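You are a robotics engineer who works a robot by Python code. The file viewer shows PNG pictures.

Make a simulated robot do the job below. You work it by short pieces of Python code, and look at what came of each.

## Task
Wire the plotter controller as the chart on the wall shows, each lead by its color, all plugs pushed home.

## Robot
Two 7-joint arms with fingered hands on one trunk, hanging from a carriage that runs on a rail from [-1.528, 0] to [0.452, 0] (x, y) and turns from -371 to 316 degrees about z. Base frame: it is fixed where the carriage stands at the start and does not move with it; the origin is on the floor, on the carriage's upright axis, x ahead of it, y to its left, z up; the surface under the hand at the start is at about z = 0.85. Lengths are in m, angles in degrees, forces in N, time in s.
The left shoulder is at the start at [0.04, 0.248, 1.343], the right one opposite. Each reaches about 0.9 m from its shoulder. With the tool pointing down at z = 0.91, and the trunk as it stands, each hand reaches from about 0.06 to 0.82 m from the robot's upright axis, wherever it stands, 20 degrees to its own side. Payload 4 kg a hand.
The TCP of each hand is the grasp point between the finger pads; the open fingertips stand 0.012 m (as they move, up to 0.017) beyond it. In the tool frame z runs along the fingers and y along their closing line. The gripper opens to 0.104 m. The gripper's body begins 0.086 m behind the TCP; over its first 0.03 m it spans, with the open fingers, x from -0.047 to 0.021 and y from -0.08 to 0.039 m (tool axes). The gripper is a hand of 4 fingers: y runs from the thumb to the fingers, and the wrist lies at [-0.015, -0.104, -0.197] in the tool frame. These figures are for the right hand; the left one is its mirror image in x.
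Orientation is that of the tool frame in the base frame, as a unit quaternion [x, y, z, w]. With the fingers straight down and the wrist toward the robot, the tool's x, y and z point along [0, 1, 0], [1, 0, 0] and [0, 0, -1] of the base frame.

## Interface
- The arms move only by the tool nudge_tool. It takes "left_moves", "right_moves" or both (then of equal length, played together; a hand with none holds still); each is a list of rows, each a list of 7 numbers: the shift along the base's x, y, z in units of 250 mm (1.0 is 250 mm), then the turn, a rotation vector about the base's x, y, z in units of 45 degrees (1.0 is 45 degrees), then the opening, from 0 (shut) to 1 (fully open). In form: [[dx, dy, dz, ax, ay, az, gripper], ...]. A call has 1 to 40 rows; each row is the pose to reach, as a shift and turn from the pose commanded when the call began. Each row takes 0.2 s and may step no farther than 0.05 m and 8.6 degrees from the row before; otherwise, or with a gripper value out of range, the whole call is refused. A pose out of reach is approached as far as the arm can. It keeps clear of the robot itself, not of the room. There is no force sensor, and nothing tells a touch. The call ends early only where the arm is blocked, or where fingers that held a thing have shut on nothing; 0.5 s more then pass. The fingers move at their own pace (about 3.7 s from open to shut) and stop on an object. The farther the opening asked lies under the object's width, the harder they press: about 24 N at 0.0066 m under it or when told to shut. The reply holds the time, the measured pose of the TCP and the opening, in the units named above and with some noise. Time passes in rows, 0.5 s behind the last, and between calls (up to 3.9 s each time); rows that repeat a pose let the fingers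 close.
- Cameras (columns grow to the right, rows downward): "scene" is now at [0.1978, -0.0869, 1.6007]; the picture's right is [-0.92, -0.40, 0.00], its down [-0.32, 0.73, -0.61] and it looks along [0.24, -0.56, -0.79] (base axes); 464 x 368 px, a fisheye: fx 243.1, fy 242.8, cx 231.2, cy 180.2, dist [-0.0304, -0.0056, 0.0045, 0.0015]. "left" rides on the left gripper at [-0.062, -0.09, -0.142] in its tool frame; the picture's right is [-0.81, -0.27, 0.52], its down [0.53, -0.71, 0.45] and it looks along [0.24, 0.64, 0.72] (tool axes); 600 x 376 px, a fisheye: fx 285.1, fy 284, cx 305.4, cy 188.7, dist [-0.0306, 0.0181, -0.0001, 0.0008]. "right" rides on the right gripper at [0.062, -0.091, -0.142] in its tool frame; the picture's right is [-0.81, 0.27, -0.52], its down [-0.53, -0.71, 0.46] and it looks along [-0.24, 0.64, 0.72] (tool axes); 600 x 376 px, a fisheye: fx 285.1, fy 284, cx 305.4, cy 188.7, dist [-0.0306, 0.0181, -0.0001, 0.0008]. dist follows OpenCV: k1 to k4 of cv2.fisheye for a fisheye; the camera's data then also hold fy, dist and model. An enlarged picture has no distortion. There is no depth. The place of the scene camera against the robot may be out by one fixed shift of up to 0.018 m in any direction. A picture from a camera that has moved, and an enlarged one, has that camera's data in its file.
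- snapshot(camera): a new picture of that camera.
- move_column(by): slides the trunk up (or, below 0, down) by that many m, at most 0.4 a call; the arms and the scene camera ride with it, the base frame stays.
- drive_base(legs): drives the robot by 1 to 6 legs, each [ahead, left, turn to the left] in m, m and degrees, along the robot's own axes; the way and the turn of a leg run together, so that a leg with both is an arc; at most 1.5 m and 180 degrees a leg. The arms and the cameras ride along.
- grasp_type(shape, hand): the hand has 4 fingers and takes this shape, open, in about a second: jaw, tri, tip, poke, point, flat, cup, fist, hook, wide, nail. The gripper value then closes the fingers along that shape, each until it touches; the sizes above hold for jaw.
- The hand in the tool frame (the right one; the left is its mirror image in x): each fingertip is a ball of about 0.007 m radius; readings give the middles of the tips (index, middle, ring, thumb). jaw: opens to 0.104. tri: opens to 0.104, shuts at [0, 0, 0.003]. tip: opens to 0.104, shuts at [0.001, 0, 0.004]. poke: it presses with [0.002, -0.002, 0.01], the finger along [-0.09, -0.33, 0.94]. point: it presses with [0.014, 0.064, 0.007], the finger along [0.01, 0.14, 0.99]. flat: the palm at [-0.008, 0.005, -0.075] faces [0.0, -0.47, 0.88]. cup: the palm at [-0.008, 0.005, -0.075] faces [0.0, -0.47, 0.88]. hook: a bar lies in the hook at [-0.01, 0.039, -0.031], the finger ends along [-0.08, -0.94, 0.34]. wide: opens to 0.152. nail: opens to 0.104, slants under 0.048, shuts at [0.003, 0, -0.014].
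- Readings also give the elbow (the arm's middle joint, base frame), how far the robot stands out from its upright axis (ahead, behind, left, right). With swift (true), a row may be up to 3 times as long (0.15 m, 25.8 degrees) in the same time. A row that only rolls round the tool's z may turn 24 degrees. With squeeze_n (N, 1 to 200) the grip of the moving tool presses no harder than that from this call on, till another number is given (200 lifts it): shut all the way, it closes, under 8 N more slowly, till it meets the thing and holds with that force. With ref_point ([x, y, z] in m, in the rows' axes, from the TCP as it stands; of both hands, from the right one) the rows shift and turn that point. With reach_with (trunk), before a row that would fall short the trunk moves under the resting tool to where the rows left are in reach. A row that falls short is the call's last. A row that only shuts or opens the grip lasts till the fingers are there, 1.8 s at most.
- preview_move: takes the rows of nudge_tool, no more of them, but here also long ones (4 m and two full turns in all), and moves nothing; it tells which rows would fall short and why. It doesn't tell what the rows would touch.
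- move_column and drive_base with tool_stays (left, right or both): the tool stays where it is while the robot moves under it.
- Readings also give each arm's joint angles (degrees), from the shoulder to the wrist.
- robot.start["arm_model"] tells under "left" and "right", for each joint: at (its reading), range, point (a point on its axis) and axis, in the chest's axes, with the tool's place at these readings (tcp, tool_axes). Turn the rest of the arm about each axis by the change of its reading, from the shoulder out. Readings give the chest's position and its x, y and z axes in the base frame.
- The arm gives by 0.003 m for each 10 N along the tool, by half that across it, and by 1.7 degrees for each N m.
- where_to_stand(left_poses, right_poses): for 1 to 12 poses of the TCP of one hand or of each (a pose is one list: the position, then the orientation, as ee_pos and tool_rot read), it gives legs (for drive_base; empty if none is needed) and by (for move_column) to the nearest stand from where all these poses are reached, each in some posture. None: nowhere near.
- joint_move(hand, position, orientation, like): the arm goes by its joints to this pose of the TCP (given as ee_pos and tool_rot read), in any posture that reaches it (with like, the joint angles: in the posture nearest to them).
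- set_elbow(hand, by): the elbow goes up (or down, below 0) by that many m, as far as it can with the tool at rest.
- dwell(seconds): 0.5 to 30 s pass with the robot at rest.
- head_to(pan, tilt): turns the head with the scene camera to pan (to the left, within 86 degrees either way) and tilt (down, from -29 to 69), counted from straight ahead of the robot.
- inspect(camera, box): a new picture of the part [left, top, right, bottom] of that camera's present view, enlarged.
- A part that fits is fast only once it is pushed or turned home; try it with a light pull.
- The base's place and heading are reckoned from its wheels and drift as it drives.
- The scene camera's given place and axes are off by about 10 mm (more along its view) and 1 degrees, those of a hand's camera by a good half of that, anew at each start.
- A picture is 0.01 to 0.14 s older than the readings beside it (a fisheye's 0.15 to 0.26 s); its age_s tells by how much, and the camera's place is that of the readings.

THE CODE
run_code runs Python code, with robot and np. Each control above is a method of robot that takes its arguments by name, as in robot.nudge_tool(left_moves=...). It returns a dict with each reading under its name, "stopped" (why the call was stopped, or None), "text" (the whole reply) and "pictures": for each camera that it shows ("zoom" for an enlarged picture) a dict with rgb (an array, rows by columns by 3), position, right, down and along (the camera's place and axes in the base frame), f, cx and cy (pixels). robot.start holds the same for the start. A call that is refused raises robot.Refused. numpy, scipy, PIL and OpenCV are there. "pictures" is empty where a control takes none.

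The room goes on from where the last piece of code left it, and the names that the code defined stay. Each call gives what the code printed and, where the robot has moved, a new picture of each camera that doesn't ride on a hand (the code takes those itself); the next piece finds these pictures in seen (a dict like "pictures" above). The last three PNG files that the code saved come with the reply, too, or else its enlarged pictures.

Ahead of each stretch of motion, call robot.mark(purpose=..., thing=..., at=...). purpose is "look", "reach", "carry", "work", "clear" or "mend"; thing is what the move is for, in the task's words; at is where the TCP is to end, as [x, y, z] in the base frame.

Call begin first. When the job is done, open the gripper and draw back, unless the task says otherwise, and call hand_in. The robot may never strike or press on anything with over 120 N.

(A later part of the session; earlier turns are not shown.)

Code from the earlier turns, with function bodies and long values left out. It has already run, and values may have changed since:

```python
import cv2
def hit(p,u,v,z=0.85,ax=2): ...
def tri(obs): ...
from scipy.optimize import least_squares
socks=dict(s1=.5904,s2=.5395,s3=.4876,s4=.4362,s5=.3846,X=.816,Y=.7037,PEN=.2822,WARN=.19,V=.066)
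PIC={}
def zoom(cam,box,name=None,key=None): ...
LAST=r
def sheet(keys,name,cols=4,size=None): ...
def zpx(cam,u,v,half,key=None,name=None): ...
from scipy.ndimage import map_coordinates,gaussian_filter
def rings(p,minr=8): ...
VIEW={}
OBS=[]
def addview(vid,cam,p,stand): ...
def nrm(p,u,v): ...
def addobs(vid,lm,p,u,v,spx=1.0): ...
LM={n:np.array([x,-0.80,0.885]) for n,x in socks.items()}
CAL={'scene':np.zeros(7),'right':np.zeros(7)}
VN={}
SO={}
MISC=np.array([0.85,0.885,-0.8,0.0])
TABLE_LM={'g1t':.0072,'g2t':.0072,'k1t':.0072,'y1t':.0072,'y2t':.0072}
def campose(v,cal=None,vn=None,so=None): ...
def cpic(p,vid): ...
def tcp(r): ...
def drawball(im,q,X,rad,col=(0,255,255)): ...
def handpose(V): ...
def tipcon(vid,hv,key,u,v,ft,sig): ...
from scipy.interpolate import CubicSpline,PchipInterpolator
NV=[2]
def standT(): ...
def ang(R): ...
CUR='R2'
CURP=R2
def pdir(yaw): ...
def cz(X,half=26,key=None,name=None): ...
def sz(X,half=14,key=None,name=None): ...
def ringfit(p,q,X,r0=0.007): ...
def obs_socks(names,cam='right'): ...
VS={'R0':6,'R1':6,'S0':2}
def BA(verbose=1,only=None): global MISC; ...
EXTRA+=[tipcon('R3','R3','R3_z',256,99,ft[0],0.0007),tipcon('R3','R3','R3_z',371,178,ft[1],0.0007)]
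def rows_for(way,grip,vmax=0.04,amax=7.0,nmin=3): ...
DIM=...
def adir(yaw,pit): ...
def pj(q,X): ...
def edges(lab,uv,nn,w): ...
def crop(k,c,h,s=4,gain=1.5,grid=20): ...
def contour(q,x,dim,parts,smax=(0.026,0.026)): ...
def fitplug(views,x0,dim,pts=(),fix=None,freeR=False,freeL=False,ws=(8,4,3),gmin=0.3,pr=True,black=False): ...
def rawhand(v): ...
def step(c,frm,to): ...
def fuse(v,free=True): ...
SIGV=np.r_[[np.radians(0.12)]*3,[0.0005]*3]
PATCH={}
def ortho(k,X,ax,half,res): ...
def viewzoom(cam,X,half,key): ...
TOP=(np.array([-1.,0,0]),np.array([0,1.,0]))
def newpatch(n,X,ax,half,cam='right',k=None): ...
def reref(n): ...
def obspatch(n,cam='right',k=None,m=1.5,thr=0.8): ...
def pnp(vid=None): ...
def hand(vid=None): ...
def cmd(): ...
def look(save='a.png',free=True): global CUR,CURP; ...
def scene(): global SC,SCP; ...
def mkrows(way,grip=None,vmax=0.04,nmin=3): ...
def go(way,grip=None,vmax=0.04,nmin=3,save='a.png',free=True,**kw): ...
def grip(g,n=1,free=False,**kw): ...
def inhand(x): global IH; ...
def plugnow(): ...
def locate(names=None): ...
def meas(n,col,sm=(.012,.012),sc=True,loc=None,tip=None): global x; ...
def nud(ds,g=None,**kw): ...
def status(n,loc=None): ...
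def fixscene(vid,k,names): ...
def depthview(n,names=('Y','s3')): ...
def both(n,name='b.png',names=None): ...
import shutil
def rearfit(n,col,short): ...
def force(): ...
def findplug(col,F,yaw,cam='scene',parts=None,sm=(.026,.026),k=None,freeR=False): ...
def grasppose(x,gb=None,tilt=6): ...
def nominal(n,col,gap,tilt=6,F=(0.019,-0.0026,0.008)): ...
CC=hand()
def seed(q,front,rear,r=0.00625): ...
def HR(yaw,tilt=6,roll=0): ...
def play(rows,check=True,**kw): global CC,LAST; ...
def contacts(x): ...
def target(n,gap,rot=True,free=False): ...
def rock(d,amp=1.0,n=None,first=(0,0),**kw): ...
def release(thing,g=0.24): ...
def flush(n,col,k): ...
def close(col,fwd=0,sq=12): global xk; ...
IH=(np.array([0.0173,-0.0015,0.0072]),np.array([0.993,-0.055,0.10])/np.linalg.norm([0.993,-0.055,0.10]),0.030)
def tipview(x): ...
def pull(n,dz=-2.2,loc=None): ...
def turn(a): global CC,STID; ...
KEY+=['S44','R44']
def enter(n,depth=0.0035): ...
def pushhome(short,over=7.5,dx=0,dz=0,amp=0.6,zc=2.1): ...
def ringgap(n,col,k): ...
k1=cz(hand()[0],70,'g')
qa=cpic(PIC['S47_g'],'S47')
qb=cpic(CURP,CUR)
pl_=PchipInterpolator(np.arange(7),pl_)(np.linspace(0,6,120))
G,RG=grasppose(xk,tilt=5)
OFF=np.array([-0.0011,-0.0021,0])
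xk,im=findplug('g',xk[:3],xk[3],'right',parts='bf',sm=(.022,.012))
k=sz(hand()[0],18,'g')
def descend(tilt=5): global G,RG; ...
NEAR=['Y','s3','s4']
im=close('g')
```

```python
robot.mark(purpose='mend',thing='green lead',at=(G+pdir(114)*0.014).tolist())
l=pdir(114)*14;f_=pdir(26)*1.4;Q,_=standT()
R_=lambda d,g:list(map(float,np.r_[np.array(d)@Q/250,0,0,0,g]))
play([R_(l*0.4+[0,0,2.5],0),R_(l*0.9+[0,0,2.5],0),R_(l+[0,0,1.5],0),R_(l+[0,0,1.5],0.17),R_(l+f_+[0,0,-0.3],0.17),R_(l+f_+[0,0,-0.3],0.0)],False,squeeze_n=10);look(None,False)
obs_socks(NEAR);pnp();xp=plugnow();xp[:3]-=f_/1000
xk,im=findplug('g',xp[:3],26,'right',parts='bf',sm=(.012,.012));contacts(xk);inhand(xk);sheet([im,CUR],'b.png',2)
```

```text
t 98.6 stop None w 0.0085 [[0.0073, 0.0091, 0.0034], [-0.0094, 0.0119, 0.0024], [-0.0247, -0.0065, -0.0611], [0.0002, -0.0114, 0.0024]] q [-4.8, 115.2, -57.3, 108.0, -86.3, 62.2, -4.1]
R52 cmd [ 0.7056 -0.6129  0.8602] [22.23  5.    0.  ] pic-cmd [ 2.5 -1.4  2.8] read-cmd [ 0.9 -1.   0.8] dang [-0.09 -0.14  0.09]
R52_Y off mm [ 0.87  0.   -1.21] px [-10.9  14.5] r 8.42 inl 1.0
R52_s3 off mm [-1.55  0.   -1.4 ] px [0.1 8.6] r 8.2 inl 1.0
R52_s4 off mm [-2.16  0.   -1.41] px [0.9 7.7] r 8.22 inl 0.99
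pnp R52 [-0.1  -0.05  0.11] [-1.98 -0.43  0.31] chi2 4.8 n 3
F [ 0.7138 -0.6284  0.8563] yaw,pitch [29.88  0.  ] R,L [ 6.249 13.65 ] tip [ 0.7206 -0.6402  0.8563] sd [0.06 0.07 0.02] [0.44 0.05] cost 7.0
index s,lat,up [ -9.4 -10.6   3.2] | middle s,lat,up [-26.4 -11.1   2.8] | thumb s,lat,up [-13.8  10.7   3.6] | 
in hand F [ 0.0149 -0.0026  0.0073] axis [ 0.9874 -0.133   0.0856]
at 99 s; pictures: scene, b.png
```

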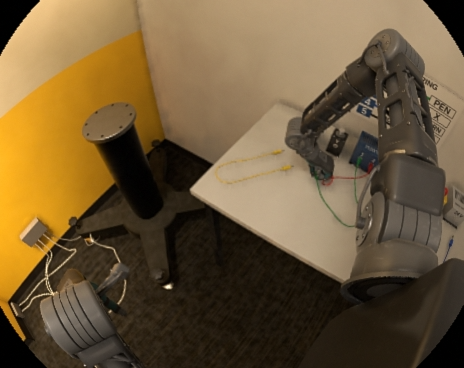

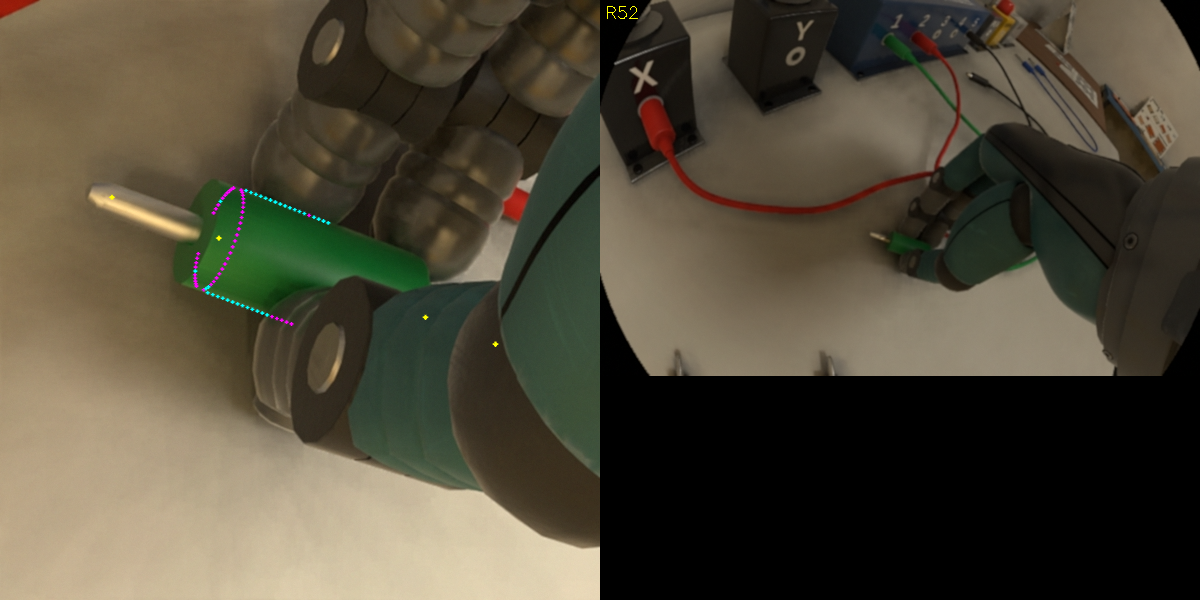

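```python
xk,im=findplug('g',xk[:3]+0.0024*pdir(xk[3]),xk[3],'right',parts='bf',sm=(.012,.012));contacts(xk);inhand(xk)
c=cmd();robot.mark(purpose='carry',thing='green lead',at=[0.282,-0.74,0.896])
go([(c[0]+[0.006,0.008,0.022],c[1]),([0.715,-0.56,0.94],HR(28,5)),([0.69,-0.52,1.0],HR(33,5))],vmax=0.03,save=None)
xp=plugnow();k1=cz(xp[:3],30,'p');x,i3=fitplug([(k1,'bf',(.008,.012),1)],xp,DIM['g'],ws=(14,8,4,3));inhand(x);contacts(x);sheet(i3,'b.png',1)
if LAST['stopped'] is None and LAST['right_grip_width']>0.005: turn(-40)
```

```text
F [ 0.7153 -0.6308  0.8563] yaw,pitch [31.    0.01] R,L [ 6.254 13.65 ] tip [ 0.7223 -0.6425  0.8563] sd [0.03 0.02 0.02] [0.23 0.05] cost 6.3
index s,lat,up [-12.5 -10.4   3.2] | middle s,lat,up [-29.4 -10.7   2.8] | thumb s,lat,up [-16.4  10.9   3.6] | 
in hand F [ 0.0177 -0.0031  0.0075] axis [ 0.9847 -0.1522  0.0852]
t 100.9 stop None w 0.008 [[0.0073, 0.0091, 0.0034], [-0.009, 0.0125, 0.0037], [-0.0248, -0.0048, -0.065], [0.0002, -0.0114, 0.0024]] q [13.3, 138.1, -57.2, 136.5, -84.6, 71.1, -5.4]
R53 cmd [ 0.69 -0.52  1.  ] [33.  5.  0.] pic-cmd [ 1.6 -0.8  0.7] read-cmd [ 1. -1.  0.] dang [-0.09 -0.14  0.02]
F [ 0.7031 -0.5343  0.9944] yaw,pitch [41.76  2.45] R,L [ 6.25 13.65] tip [ 0.7122 -0.5444  0.995 ] sd [0.33 0.06 0.53] [0.18 0.2 ] cost 3.2
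in hand F [ 0.0178 -0.0029  0.0073] axis [ 0.9873 -0.1529  0.0422]
index s,lat,up [-12.4 -10.2   3.5] | middle s,lat,up [-29.  -11.1   2.5] | thumb s,lat,up [-16.3  11.1   4.1] | 
stopped None
time_s 103.2
right_ee_pos [0.2946, -0.5568, 0.9998]
right_grip_width 0.0079
robot x, y, heading [0.4448, 0.0008, -28.5]
chest position [0.445, -0.0008, 1.2546]
R54 cmd [ 0.2974 -0.5532  1.    ] [-7.06  5.    0.  ] pic-cmd [ 2.1 -1.2  1.5] read-cmd [ 0.2 -1.2 -0.2] dang [-0.11 -0.16 -0.1 ]
at 103 s; pictures: scene, b.png, a.png
```

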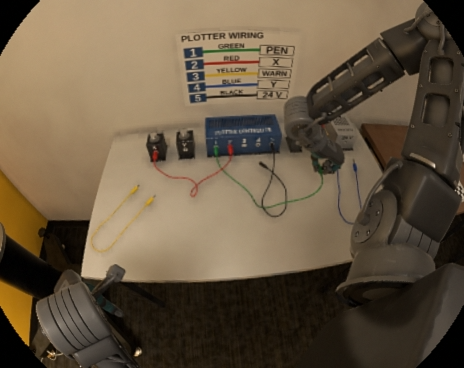

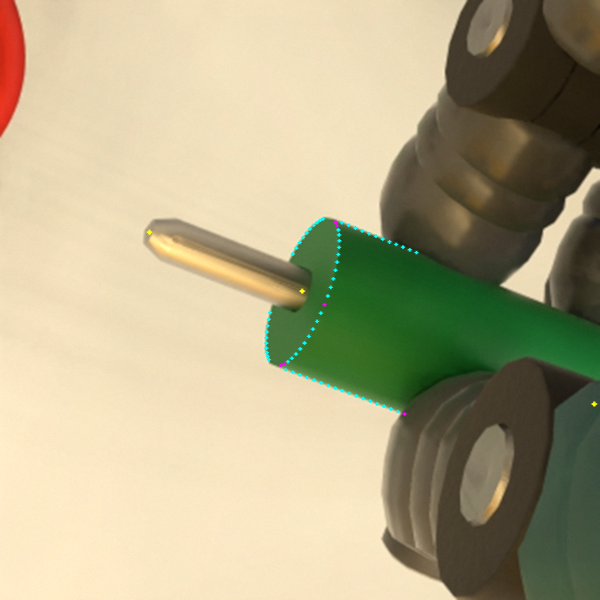

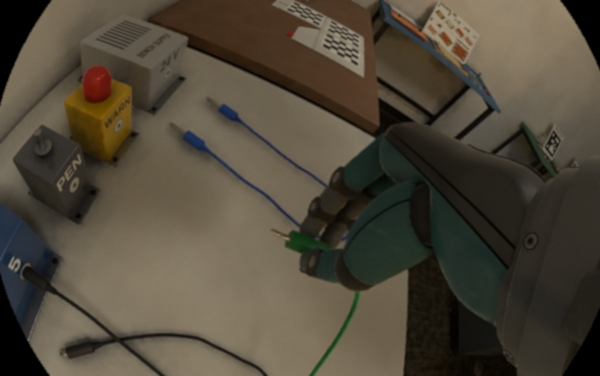

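```python
def relook():
    global CC
    look(None);CC=(CC[0]+(rawhand(CUR)[0]-rawhand('R%d'%(NV[0]-1))[0])*0,CC[1])
relook();VS[CUR]=np.array([1.5,1.5,1.5,3,3,3])
obs_socks(['Y','s3','s4','V'],'scene');print([obspatch(n,'scene') for n in('t0','t3','t5')])
KEY+=[SC];BA(1,KEY)
obs_socks(['PEN','WARN','V']);pnp()
k=sz([0.07,-0.79,0.94],12,'vt');k2=cz([0.07,-0.79,0.94],30,'vt');sheet([k,k2],'a.png',2)
```

```text
R55 cmd [ 0.2974 -0.5532  1.    ] [-7.06  5.    0.  ] pic-cmd [ 1.7 -1.2  1.5] read-cmd [ 0.2 -1.2 -0.2] dang [-0.12 -0.15 -0.08]
S55_Y off mm [ 6.69  0.   -2.97] px [-12.7   5.2] r 8.42 inl 0.97
S55_s3 off mm [ 5.28  0.   -3.45] px [-10.8   5.7] r 8.14 inl 0.96
S55_s4 off mm [ 4.93  0.   -3.53] px [-10.4   5.8] r 8.13 inl 0.94
S55_V off mm [ 2.36  0.   -4.4 ] px [-8.   6.7] r 8.11 inl 0.79
[('t0', 0.97, [5.8, 3.2, 0.0]), ('t3', 0.97, [5.8, 3.3, 0.0]), ('t5', 0.97, [5.8, 3.5, 0.0])]
chi2 39.6 n 535 186
scene [-0.1188 -0.3334  0.2158] [-0.0018  0.0168  0.0033  0.0002]
right [ 0.1588 -0.2084  0.0166] [-0.0064 -0.0032 -0.0049 -0.0012]
stands {0: array([ 0.0011,  0.0013, -0.0004]), 2: array([ 0.0033,  0.0022, -0.0008]), 3: array([-0.0036, -0.0013,  0.0007])}
table,sockz,y,slope [ 0.8501  0.8899 -0.775  -0.0014] [0.001  0.0009 0.0006 0.0031]
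R55_PEN off mm [-1.08  0.    3.9 ] px [ -4. -23.] r 8.11 inl 1.0
R55_WARN off mm [0.48 0.   4.62] px [ -7.8 -22.9] r 8.14 inl 1.0
R55_V off mm [3.07 0.   5.31] px [ -9.6 -20.3] r 8.04 inl 1.0
pnp R55 [ 0.09 -0.1  -0.16] [ 2.34  1.38 -0.03] chi2 5.0 n 3
at 108 s; pictures: a.png
```

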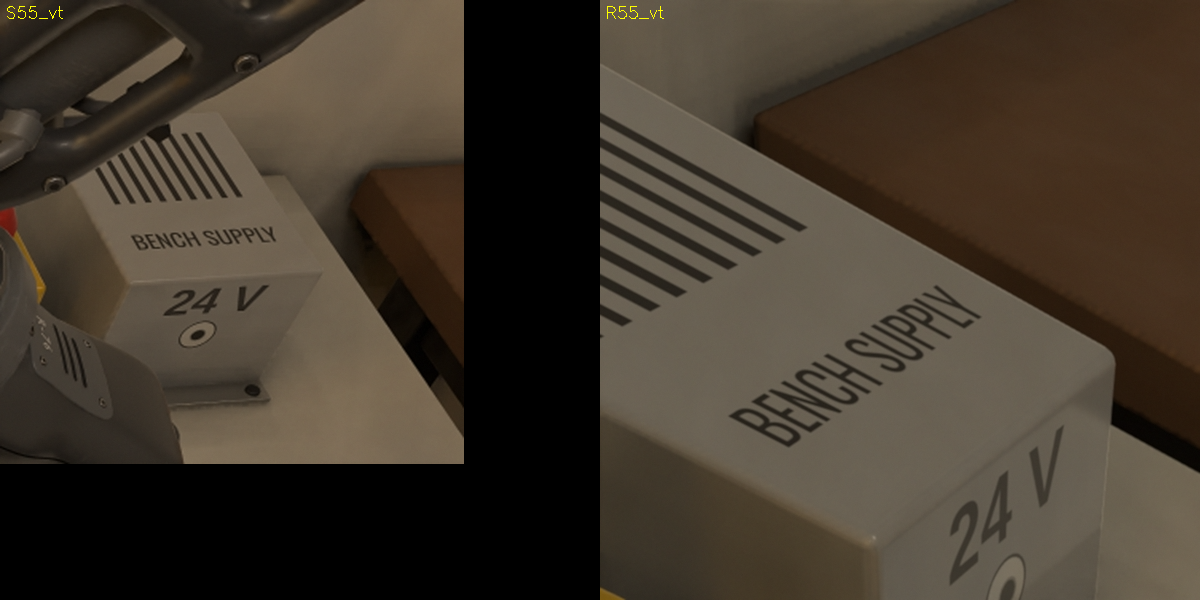

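```python
SHIFT=np.zeros(3)
_campose=campose
def campose(v,cal=None,vn=None,so=None,sh=None):
    if v['cam']=='scene': v=dict(v,pos=v['pos']+(SHIFT if sh is None else sh))
    return _campose(v,cal,vn,so)
def BA(verbose=1,only=None):
    global MISC,SHIFT
    OB=[o for o in OBS if only is None or o[0] in only]
    lms=sorted({o[1] for o in OB});vs=sorted({o[0] for o in OB});st=sorted({VIEW[v]['stand'] for v in vs}-{1});cams=list(CAL)
    x0=np.concatenate([CAL[c] for c in cams]+[VN.get(v,np.zeros(6)) for v in vs]+[SO.get(s,np.zeros(3)) for s in st]+[LM[l] for l in lms]+[MISC,SHIFT[:2]])
    byv={v:[o for o in OB if o[0]==v] for v in vs}
    D={v:(np.array([o[2] for o in byv[v]]),np.array([o[3] for o in byv[v]])[:,None]) for v in vs}
    def un(x):
        i=0;out=[]
        for keys,n in((cams,7),(vs,6),(st,3),(lms,3)):
            out.append({k:x[i+j*n:i+j*n+n] for j,k in enumerate(keys)});i+=n*len(keys)
        return out+[x[i:]]
    def f(x,det=False):
        cal,vn,so,lm,m=un(x);res=[];dd={};SHIFT[:2]=m[4:6]
        for v in vs:
            V=VIEW[v];c=cal[V['cam']];t,R=campose(V,c,vn[v],so.get(V['stand']))
            P=(np.array([lm[o[1]] for o in byv[v]])-t)@R;P[:,:2]*=1+c[6];P/=np.linalg.norm(P,axis=1)[:,None]
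            e=(P-D[v][0])/D[v][1];res.append(e.ravel());dd[v]=np.linalg.norm(e,axis=1)
            res.append(vn[v]/SIGV/VS.get(v,0.3 if v[0]=='S' else 1))
        if det: return dd
        res.append(cal['scene']/np.r_[[0.015]*3,0.01,0.01,0.015,0.003]);res.append(cal['right']/np.r_[[0.009]*3,0.005,0.005,0.008,0.003]);res.append(m[4:6]/0.012)
        for s in st: res.append(so[s]/[0.003,0.002,0.005])
        res.append([(m[0]-0.85)/0.003])
        for l in lms:
            if l in socks: res.append([(lm[l][2]-m[1])/0.0002,(lm[l][1]-m[2]-m[3]*(lm[l][0]-0.48))/(0.0001 if l[0]=='s' else 0.0005)])
            if l in TABLE_LM: res.append([(lm[l][2]-m[0]-TABLE_LM[l])/0.0005])
        for g in EXTRA: res.append(g(cal,vn,so,lm,m))
        return np.concatenate(res)
    s=least_squares(f,x0,x_scale=0.001,method='lm');f(s.x)
    cal,vn,so,lm,m=un(s.x);MISC=m[:4];CAL.update(cal);VN.update(vn);SO.update(so);LM.update(lm)
    for n in PATCH: reref(n)
    if verbose:
        print('chi2',round(2*s.cost,1),'n',len(s.fun),len(x0),'shift',SHIFT)
        for c in cams: print(c,np.degrees(cal[c][:3]),cal[c][3:])
        print('stands',so);print('table,sockz,y,slope',MISC)
        if verbose>1:
            for l in lms: print(l,lm[l])
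            for v,e in f(s.x,True).items(): print(v,e.max().round(1),np.degrees(vn[v][:3]).round(2),(vn[v][3:]*1000).round(1))
Xc=tri([(cpic(PIC[k],SC),130,282),(cpic(PIC[k2],CUR),272,541)]);print(Xc)
for i,uv in enumerate([(163,241),(240,236)]):
    newpatch('u%d'%i,hit(cpic(PIC[k],SC),*uv,Xc[0][2]+0.0005),TOP,0.014);print(obspatch('u%d'%i,k=k),obspatch('u%d'%i,k='S0_V'))
KEY+=['R49','R55'];VS['R44']=VS['R49']=VS['R55']=1.5
BA(2,KEY)
```

```text
(array([ 0.1211, -0.7755,  0.9275]), [0.0001, 0.0001])
('u0', 0.96, [0.3, -0.0, -0.0]) ('u0', 0.96, [0.3, 0.0, 0.0])
('u1', 0.97, [0.2, 0.0, 0.0]) ('u1', 0.97, [0.2, 0.1, 0.0])
chi2 42.1 n 588 206 shift [-0.005   0.0053  0.    ]
scene [-0.073  -0.3344  0.1594] [-0.0053  0.0126  0.0066  0.    ]
right [ 0.1578 -0.1782 -0.0426] [-0.0065 -0.0032 -0.0051 -0.0007]
stands {0: array([-0.0001,  0.0004, -0.0004]), 2: array([ 0.0017,  0.0007, -0.0006]), 3: array([-0.0012, -0.0003, -0.0001])}
table,sockz,y,slope [ 0.8499  0.8899 -0.7753 -0.0004]
PEN [ 0.282  -0.7752  0.8899]
V [ 0.0715 -0.7752  0.8899]
WARN [ 0.1917 -0.7753  0.8899]
X [ 0.8031 -0.7755  0.8899]
Y [ 0.6927 -0.7754  0.8899]
g1t [ 0.6986 -0.6445  0.8561]
g2t [ 0.6224 -0.6688  0.8562]
k1t [ 0.5091 -0.7044  0.8561]
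s1 [ 0.5825 -0.7754  0.8899]
s2 [ 0.5325 -0.7753  0.8899]
s3 [ 0.4823 -0.7753  0.8899]
s4 [ 0.4322 -0.7753  0.8899]
s5 [ 0.3821 -0.7753  0.8899]
t0 [ 0.5769 -0.799   0.9353]
t1 [ 0.5425 -0.7991  0.9353]
t2 [ 0.5031 -0.7992  0.9352]
t3 [ 0.4637 -0.7994  0.9352]
t4 [ 0.4243 -0.7994  0.9352]
t5 [ 0.3947 -0.7996  0.9352]
u0 [ 0.0936 -0.8034  0.9282]
u1 [ 0.0538 -0.8036  0.9282]
y1t [ 0.8576 -0.6561  0.8561]
y2t [ 0.7948 -0.6065  0.8561]
R0 0.4 [-0.09  0.06 -0.08] [-0.3 -0.1  0.2]
R1 0.3 [-0.1   0.01  0.09] [0.  0.2 0.5]
R2 1.1 [0.05 0.02 0.05] [-0.  -0.1 -0.5]
R22 0.6 [-0.1   0.09 -0.11] [-0.7  0.7 -0.8]
R3 1.2 [-0.18  0.03 -0.01] [-0.3 -0.2  1.2]
R32 0.3 [ 0.01  0.05 -0.02] [-0.8 -0.2 -0.2]
R43 0.3 [ 0.1  -0.01  0.  ] [-0.2  0.3 -0.2]
R44 0.4 [ 0.05 -0.02  0.03] [-0.5 -0.  -0.1]
R49 0.3 [ 0.02 -0.01 -0.05] [ 0.9  0.2 -0.3]
R55 0.2 [ 0.04 -0.05 -0.11] [ 0.2  0.1 -0. ]
R6 0.8 [ 0.05 -0.07  0.06] [ 0.4 -0.1 -0.4]
S0 0.7 [-0.   -0.    0.01] [0. 0. 0.]
S1 0.7 [ 0. -0. -0.] [ 0.  0. -0.]
S3 0.2 [ 0. -0.  0.] [ 0.  0. -0.]
S43 0.0 [0.01 0.04 0.05] [ 0.  -0.2 -0.2]
S44 0.2 [-0.  0. -0.] [-0. -0.  0.]
S55 0.4 [-0.  0.  0.] [-0. -0. -0.]
S6 0.2 [-0.  0. -0.] [-0. -0.  0.]
at 112 s; pictures: 720_zoom.png, 721_zoom.png
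```

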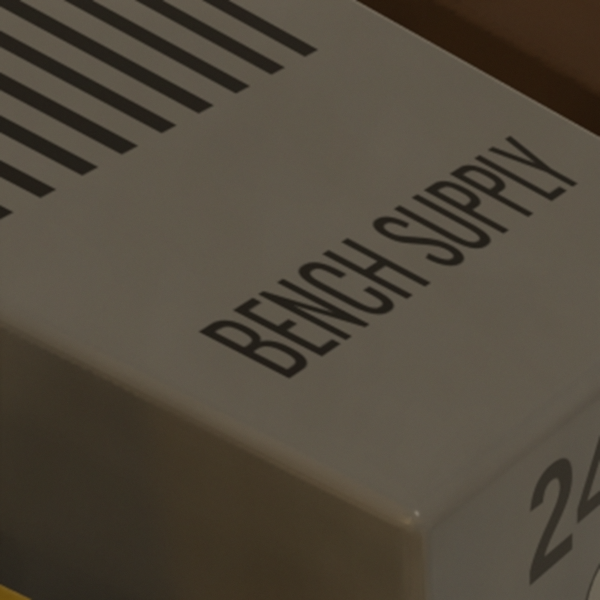

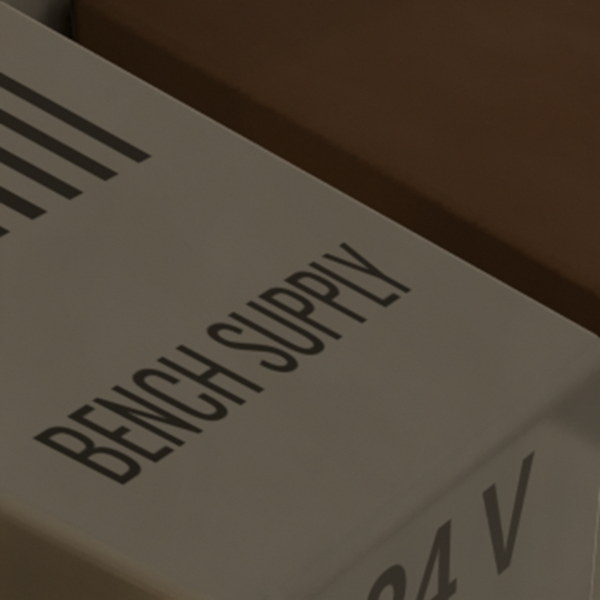

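```python
xp=plugnow();k1=cz(xp[:3],30,'p');x,i3=fitplug([(k1,'bf',(.008,.012),1)],xp,DIM['g'],ws=(14,8,4,3));inhand(x)
T=target('PEN',0.014,free=True)
go([([0.284,-0.65,0.925],T[1]),(T[0]+[0,0.02,0.001],T[1]),T],vmax=0.03)
meas('PEN','g',(.008,.012));print((hand()[0]-cmd()[0])*1000)
```

```text
F [ 0.2937 -0.5751  0.9944] yaw,pitch [-1.2   2.14] R,L [ 6.25 13.65] tip [ 0.2934 -0.5887  0.9949] sd [0.29 0.17 0.53] [0.17 0.19] cost 2.3
in hand F [ 0.0183 -0.002   0.0075] axis [ 0.9934 -0.1041  0.0474]
t 117.6 stop None w 0.007 [[0.01, 0.0098, 0.0048], [-0.0095, 0.0122, 0.0036], [-0.0249, -0.0035, -0.066], [0.0001, -0.0108, 0.0036]] q [1.9, 109.0, -49.8, 93.8, -90.7, 75.0, -23.9]
R56 cmd [ 0.2819 -0.7289  0.8965] [-5.99  2.76  0.25] pic-cmd [ 1.1 -0.6  1.9] read-cmd [-0.1 -1.9 -0. ] dang [-0.13 -0.26 -0.2 ]
[None, None, None, None, None, None, ('u0', 0.98, [-0.8, 0.1, 0.0]), ('u1', 0.99, [-1.2, 0.1, 0.0])]
pnp R56 [-0.01 -0.05  0.  ] [ 0.01 -0.08 -0.1 ] chi2 0.4 n 2
pred tip-sock [ 0.38 13.27  0.24] [-0.08 -0.11]
F [ 0.2818 -0.7483  0.8898] yaw,pitch [-1.04 -1.59] R,L [ 6.25 13.65] tip [ 0.2816 -0.7619  0.8894] sd [0.32 0.2  0.56] [0.16 0.19] cost 4.1
F [ 0.2823 -0.7486  0.8906] yaw,pitch [-1.24 -1.62] R,L [ 6.235 13.65 ] tip [ 0.282  -0.7622  0.8903] sd [0.11 0.07 0.2 ] [0.14 0.17] cost 12.5
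meas tip-sock [ 0.05 13.    0.35]
[ 0.3906 -0.7388  0.3057]
at 118 s; pictures: scene, a.png, b.png
```

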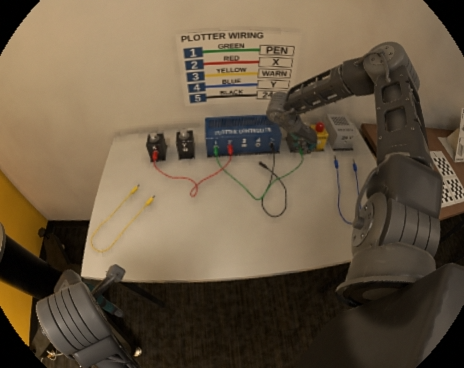

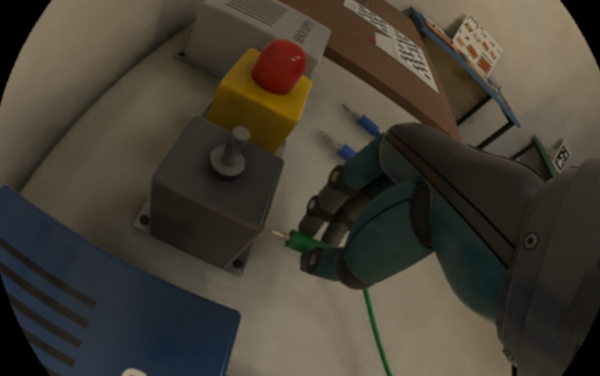

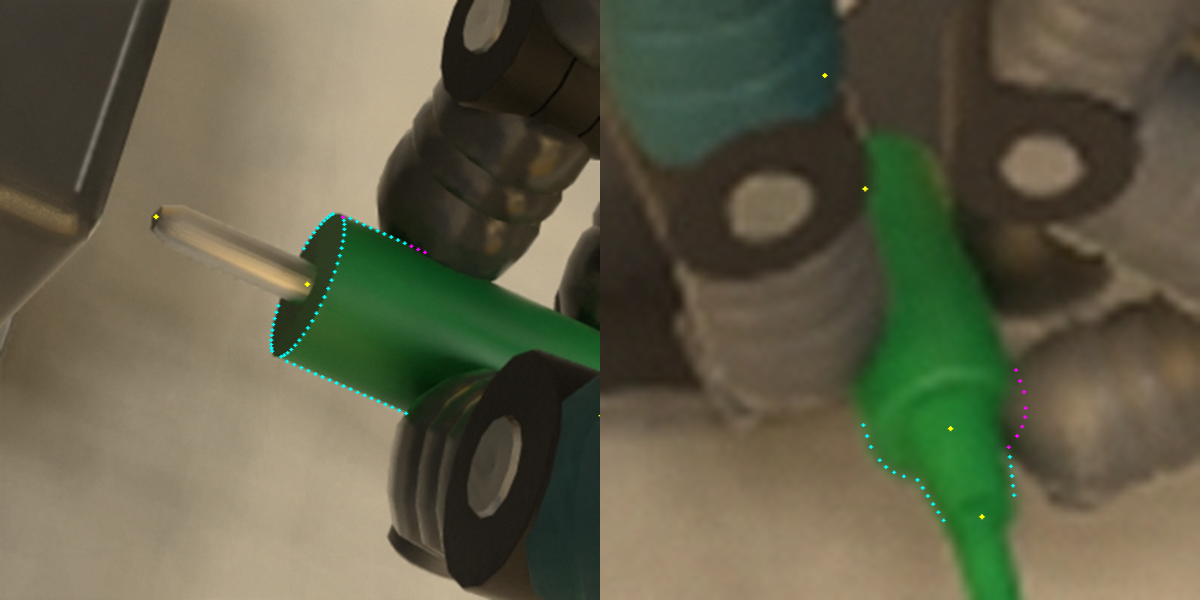

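```python
def remeas(n,col,sm=(.008,.012)):
    global x
    inhand(x);xp=plugnow();k1=cz(xp[:3],30,'p');k2=sz(xp[:3]+[0,0.02,0],12);bl=col=='k'
    xa,_=fitplug([(k1,'bf',sm,1)],xp,DIM[col],black=bl);x,_=fitplug([(k1,'bf',sm,1),(k2,'re',None,2)],xp,DIM[col],black=bl)
    assert np.linalg.norm(x[:3]-xp[:3])<0.0015 and np.linalg.norm(xa[:3]-x[:3])<0.002
    x=0.35*xa+0.65*x;inhand(x)
remeas('PEN','g')
robot.mark(purpose='work',thing='green lead',at=target('PEN',-x[6])[0].tolist())
enter('PEN',0.006);status('PEN');force()
```

```text
in hand F [ 0.0186 -0.002   0.007 ] axis [ 0.9937 -0.084   0.0738]
F [ 0.2819 -0.7484  0.8899] yaw,pitch [-1.06 -1.62] R,L [ 6.25 13.65] tip [ 0.2817 -0.762   0.8895] sd [0.31 0.2  0.55] [0.16 0.19] cost 3.6
F [ 0.2823 -0.7486  0.8907] yaw,pitch [-1.25 -1.64] R,L [ 6.236 13.65 ] tip [ 0.282  -0.7623  0.8903] sd [0.11 0.07 0.2 ] [0.14 0.17] cost 10.7
in hand F [ 0.0185 -0.0019  0.0072] axis [ 0.9936 -0.085   0.0741]
t 119.1 stop None w 0.0071 [[0.009, 0.0098, 0.0041], [-0.0095, 0.0122, 0.0036], [-0.0249, -0.0035, -0.066], [0.0001, -0.0108, 0.0036]] q [1.3, 107.5, -48.6, 91.2, -92.9, 74.9, -24.7]
R57 cmd [ 0.2813 -0.7478  0.8955] [-4.84  4.39  0.1 ] pic-cmd [ 1.  -1.   0.3] read-cmd [-0.3  1.   0.4] dang [-0.32 -0.22  0.04]
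[None, None, None, None, None, None, ('u0', 0.99, [-1.1, -1.7, 0.0]), ('u1', 0.98, [-1.3, -1.7, 0.0])]
pnp R57 [ 0.11 -0.04 -0.11] [ 0.14  0.95 -0.15] chi2 1.9 n 2
pred tip-sock [ 0.12 -3.88 -0.18] [-0.39 -0.21] hand-cmd [0.7 1.4 0.3]
pnp S57 [-0.01  0.    0.  ] [-0.   -0.01  0.01] chi2 0.0 n 1
gauge N (x,y) 0 7
at 119 s; pictures: scene, b.png
```

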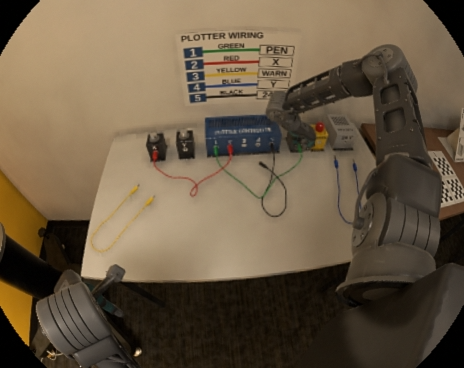

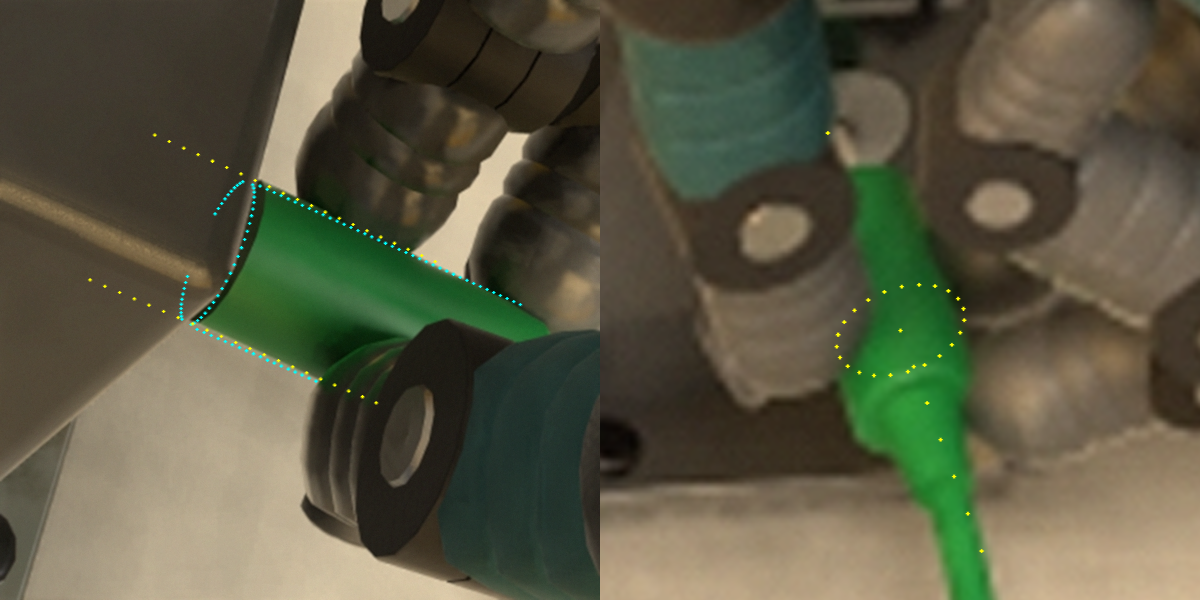

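```python
rock((0,-8.5,1.0),amp=0.7,first=(-0.8,0.2),squeeze_n=200);status('PEN');force()
```

```text
t 120.7 stop None w 0.0058 [[0.0082, 0.0084, 0.0041], [-0.011, 0.0097, 0.0027], [-0.0249, -0.0035, -0.066], [-0.002, -0.0083, 0.0022]] q [1.1, 106.7, -47.7, 89.6, -93.0, 76.0, -26.1]
R58 cmd [ 0.2805 -0.7563  0.8967] [-4.84  4.39  0.1 ] pic-cmd [0.2 5.9 0.8] read-cmd [-0.9  4.5 -1. ] dang [-0.2  -0.78  0.36]
[None, None, None, None, None, None, ('u0', 0.97, [-4.6, 1.2, 0.0]), ('u1', 0.97, [-5.4, 1.5, 0.0])]
pnp R58 [-0.   -0.19  0.22] [ 0.38  0.07 -0.66] chi2 3.0 n 2
pred tip-sock [-0.87 -8.78 -0.54] [ 0.03 -0.7 ] hand-cmd [ 0.3  4.9 -1. ]
pnp S58 [-0.01  0.01  0.  ] [-0.   -0.01  0.01] chi2 0.0 n 1
gauge N (x,y) -2 26
at 121 s; pictures: scene, b.png
```

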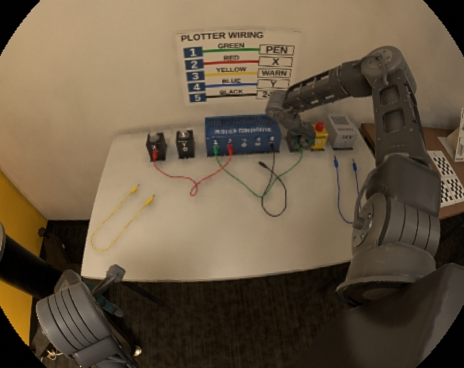

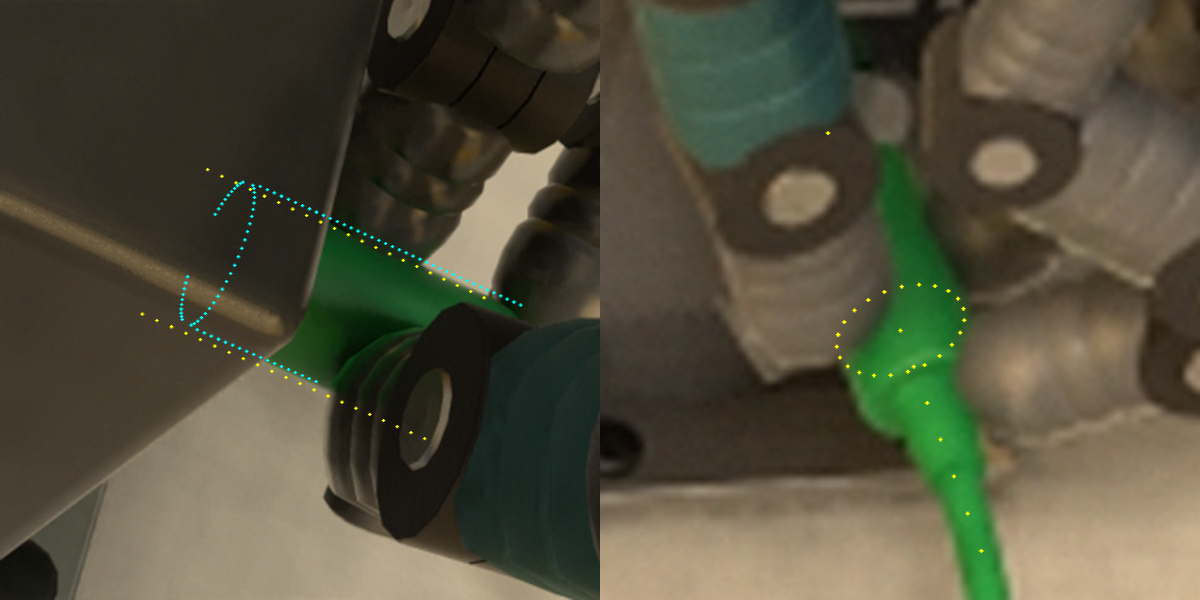

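```python
robot.mark(purpose='mend',thing='green lead',at=[0.281,-0.749,0.893])
Q,_=standT()
play([R_((0.2,3,-0.8),0),R_((0.3,5.5,-1.5),0),R_((0.3,5.5,-1.5),0.17)],False);look(None,False)
status('PEN');force()
```

```text
t 122.3 stop None w 0.0198 [[0.0092, 0.0162, 0.004], [-0.009, 0.016, 0.0033], [-0.025, -0.0072, -0.0561], [0.0008, -0.0167, 0.0034]] q [1.1, 106.9, -47.9, 90.2, -93.3, 75.4, -25.2]
R59 cmd [ 0.2808 -0.7508  0.8952] [-4.84  4.39  0.1 ] pic-cmd [ 2.3 -1.2  0. ] read-cmd [-0.6 -1.9 -0.4] dang [-0.16 -0.21  0.29]
[None, None, None, None, None, None, ('u0', 0.98, [0.2, -0.3, -0.0]), ('u1', 0.99, [0.0, -0.2, -0.0])]
pnp R59 [ 0.03 -0.02  0.01] [-0.11  0.22  0.12] chi2 0.3 n 2
pred tip-sock [-0.19 -9.51 -0.73] [-0.14 -0.15] hand-cmd [ 0.8 -1.3 -0. ]
pnp S59 [-0.01  0.    0.  ] [-0.   -0.01  0.01] chi2 0.0 n 1
gauge N (x,y) 0 0
at 122 s; pictures: scene, b.png
```

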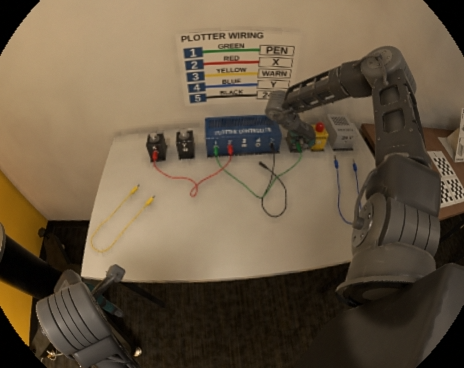

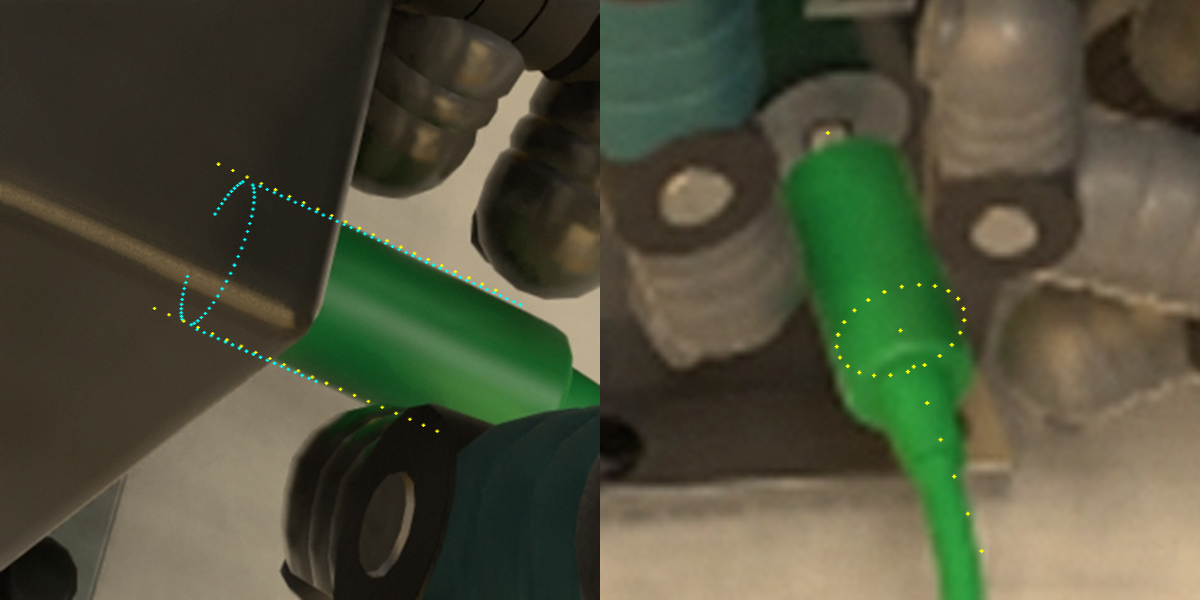

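```python
def regrip(n,col,short,off):
    global IH
    P=LM[n]+[-0.001,short+0.0195,0.003]-np.array(off)
    rows=mkrows([(P,HR(-3,6))],vmax=0.008,nmin=2);rows.append(rows[-1][:6]+[0.0]);play(rows,False,squeeze_n=200);look(None,False);locate()
    P,R=hand();IH=(R.T@(LM[n]+[0,short,0]-P),R.T@adir(0,0),DIM[col][2]);contacts(plugnow())
regrip('PEN','g',0.006,(0.0006,-0.0009,0))
assert LAST['right_grip_width']>0.006
robot.mark(purpose='work',thing='green lead',at=target('PEN',-IH[2])[0].tolist())
pushhome(6.6,over=8,dx=0.6,zc=2.6,amp=0.9);status('PEN');force()
```

```text
t 124.7 stop None w 0.0061 [[0.0075, 0.0091, 0.0046], [-0.0069, 0.0092, 0.0038], [-0.0249, -0.0076, -0.0612], [0.0006, -0.012, 0.0023]] q [1.1, 108.2, -49.4, 92.6, -94.7, 72.6, -23.5]
R60 cmd [ 0.2804 -0.7488  0.8929] [-3.  6. -0.] pic-cmd [ 1.9 -2.6  1.9] read-cmd [-0.4 -1.8  1.7] dang [-0.5  -0.21 -0.14]
[None, None, None, None, None, None, ('u0', 0.98, [-3.7, -0.9, 0.0]), ('u1', 0.98, [-4.3, -0.9, 0.0])]
pnp R60 [ 0.07 -0.14 -0.05] [ 0.33  0.6  -0.56] chi2 1.6 n 2
index s,lat,up [-11.7  -9.7   0.2] | middle s,lat,up [-26.1  -8.9  -0.5] | thumb s,lat,up [-17.5  11.8   1.9] | 
t 127.0 stop None w 0.005 [[0.0067, 0.0083, 0.0031], [-0.0059, 0.009, 0.0033], [-0.0247, -0.004, -0.0664], [-0.0041, -0.0116, 0.0016]] q [0.9, 107.1, -48.3, 90.2, -94.5, 73.8, -25.6]
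R61 cmd [ 0.281  -0.7634  0.8955] [-3.  6. -0.] pic-cmd [-1.2  8.8 -1.6] read-cmd [-1.7  7.9 -3.3] dang [-0.51 -0.92  0.08]
[None, None, None, None, None, None, ('u0', 0.99, [0.0, -0.0, -0.0]), ('u1', 0.99, [0.0, 0.1, 0.0])]
pnp R61 [0.01 0.   0.03] [0.01 0.12 0.01] chi2 0.1 n 2
pred tip-sock [ -2.36 -12.41  -1.29] [ 0.05 -0.68] hand-cmd [-1.5  8.4 -2.4]
pnp S61 [-0.01  0.01 -0.01] [-0.01 -0.    0.01] chi2 0.0 n 1
gauge N (x,y) -5 37
at 127 s; pictures: scene, b.png
```

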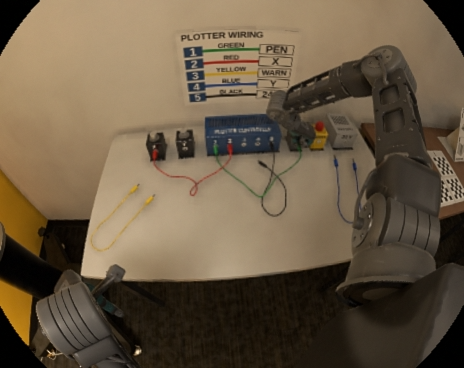

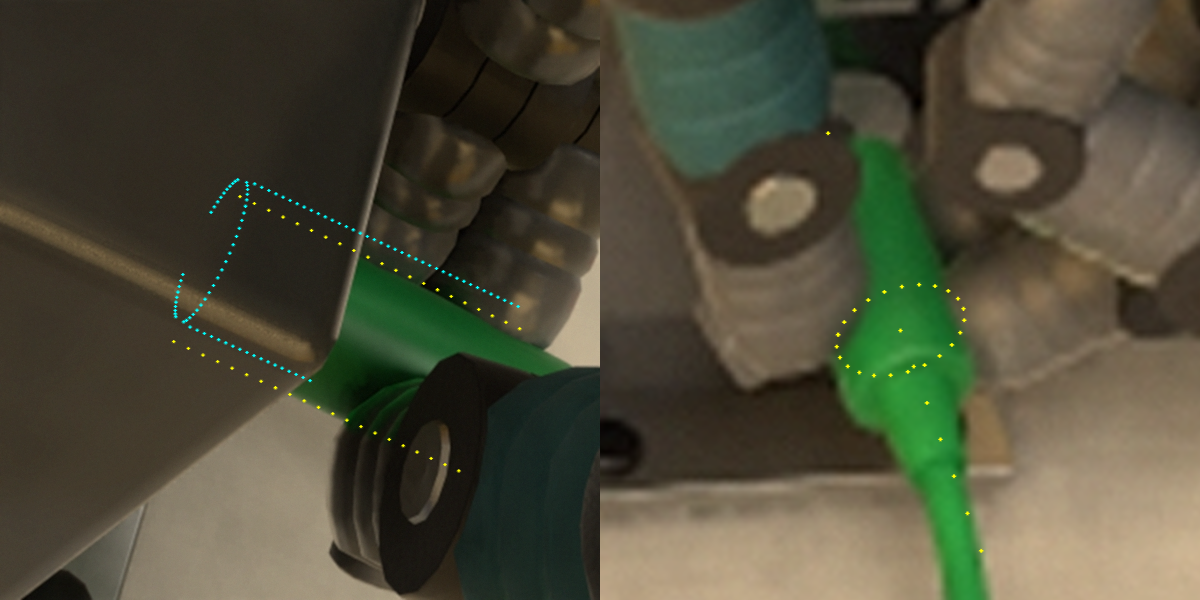

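```python
def rearpos(n,suv,huv,col,short0=0.006):
    "suv: rear centre in the 5x scene sheet (minus 600 in u); huv: two points on the barrel's far outline in the hand picture"
    qs=cpic(PIC[SC+'_z'],SC);qh=cpic(PIC[CUR+'_p'],CUR);uv=(np.array(suv)-[300,330])/5+pj(qs,LM[n]+[0,0.028,0])
    def f(p):
        rear=LM[n]+[p[0],0.028+p[1],p[2]];piv=LM[n]+[0,-0.003,0];a=piv-rear;a/=np.linalg.norm(a)
        xx=np.r_[rear+a*0.028,np.degrees(np.arctan2(a[0],-a[1])),np.degrees(np.arcsin(a[2]))]
        L=pj(qh,contour(qh,xx,DIM[col],'b',(.028,.028))[0]);L=L[:len(L)//2];d=L[-1]-L[0];nn=np.array([-d[1],d[0]])/np.linalg.norm(d)
        return np.r_[(pj(qs,rear)-uv)/0.5,(np.array(huv)-L[0])@nn/6,(p[1]-short0)/0.0006]
    s=least_squares(f,[0,short0,0],x_scale=1e-3);print('rear dx,short,dz mm',(s.x*1000).round(2),s.fun.round(1))
rearpos('PEN',(305,396),[(365,264),(560,362)],'g')
qs=cpic(PIC[SC+'_z'],SC);o=LM['PEN']+[0,0.034,0];print([(pj(qs,o+np.eye(3)[i]*1e-3)-pj(qs,o))*5 for i in range(3)])
```

```text
rear dx,short,dz mm [ 0.35  6.18 -2.82] [ 0.5 -0.3 -0.3 -1.2  0.3]
[array([-10.0095,   0.6557]), array([2.659, 7.251]), array([ 2.3113, -7.2633])]
at 127 s; pictures: none, as the robot has not moved
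```

```python
robot.mark(purpose='mend',thing='green lead',at=[0.281,-0.758,0.896])
nud([(-0.3,3,0),(-0.7,5.5,0.6),(-0.9,5.5,1.4)]);status('PEN');force()
```

```text
t 127.8 stop None w 0.0046 [[0.0073, 0.0078, 0.0038], [-0.0051, 0.0097, 0.0043], [-0.0247, -0.004, -0.0664], [-0.0041, -0.0116, 0.0016]] q [0.9, 107.7, -48.7, 91.1, -94.6, 73.2, -24.8]
R62 cmd [ 0.2801 -0.7579  0.8969] [-3.  6. -0.] pic-cmd [-0.6  0.4 -2.1] read-cmd [-2.2  2.  -2.6] dang [-0.39 -0.41  0.07]
[None, None, None, None, None, None, ('u0', 0.98, [-1.3, -1.8, 0.0]), ('u1', 0.98, [-1.5, -1.9, 0.0])]
pnp R62 [ 0.1  -0.05 -0.16] [ 0.17  0.9  -0.19] chi2 1.7 n 2
pred tip-sock [ -2.73 -12.81   0.27] [-0.02 -0.26] hand-cmd [-0.9  2.6 -2.5]
pnp S62 [ 0.02 -0.   -0.01] [-0.    0.01 -0.01] chi2 0.0 n 1
gauge N (x,y) -5 14
at 128 s; pictures: scene, b.png
```

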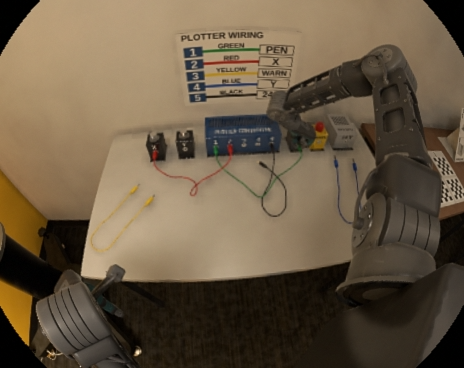

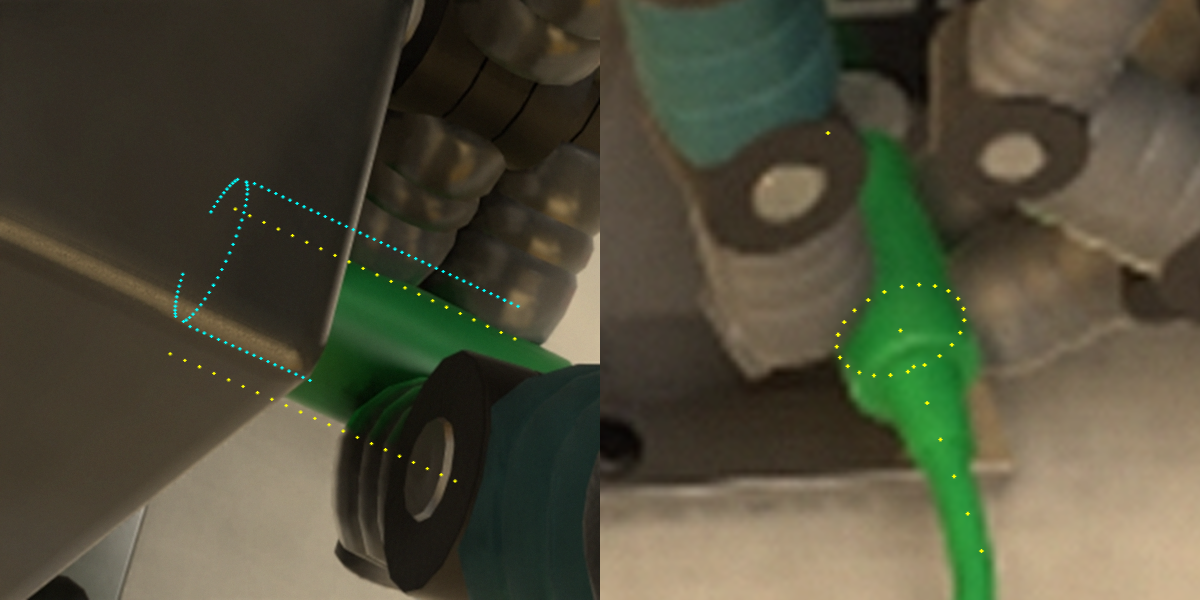

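```python
nud([(0.3,1.2,0.5),(0.6,2.2,1.0)]);status('PEN');force();shutil.copy('b.png','a.png')
grip(0.17);status('PEN')
```

```text
t 128.4 stop None w 0.0046 [[0.0073, 0.0078, 0.0038], [-0.0051, 0.0097, 0.0043], [-0.0247, -0.004, -0.0664], [-0.003, -0.0124, 0.0019]] q [1.0, 108.1, -48.8, 91.5, -94.4, 73.1, -24.7]
R63 cmd [ 0.2807 -0.7557  0.8979] [-3.  6. -0.] pic-cmd [0.2 0.7 0.1] read-cmd [-2.1  0.4 -1. ] dang [-0.38 -0.31 -0.02]
[None, None, None, None, None, None, ('u0', 0.99, [-1.9, -0.3, 0.0]), ('u1', 0.99, [-2.3, -0.3, 0.0])]
pnp R63 [ 0.02 -0.08 -0.03] [ 0.16  0.19 -0.29] chi2 0.3 n 2
pred tip-sock [ -1.66 -12.38   3.03] [ 0.14 -0.07] hand-cmd [-0.5  0.8 -0.9]
pnp S63 [-0.01 -0.01  0.01] [ 0.01 -0.01  0.  ] chi2 0.0 n 1
gauge N (x,y) -5 10
t 129.6 stop None w 0.0192 [[0.0084, 0.016, 0.0039], [-0.0083, 0.0159, 0.0038], [-0.0252, -0.007, -0.0559], [-0.0013, -0.0167, 0.0032]] q [1.1, 108.1, -48.7, 91.4, -94.6, 73.1, -24.7]
R64 cmd [ 0.2807 -0.7557  0.8979] [-3.  6. -0.] pic-cmd [ 1.8 -1.4  1.5] read-cmd [-1.8 -2.   0.3] dang [-0.35 -0.1  -0.2 ]
[None, None, None, None, None, None, ('u0', 0.99, [-2.3, 0.0, 0.0]), ('u1', 0.99, [-2.4, 0.1, 0.0])]
pnp R64 [ 0.01 -0.06  0.02] [ 0.34  0.13 -0.43] chi2 0.7 n 2
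pred tip-sock [ -0.55 -14.78   4.39] [0.23 0.17] hand-cmd [ 0.5 -1.6  0.4]
pnp S64 [-0.01  0.    0.  ] [ 0.   -0.01  0.01] chi2 0.0 n 1
at 130 s; pictures: scene, a.png, b.png
```

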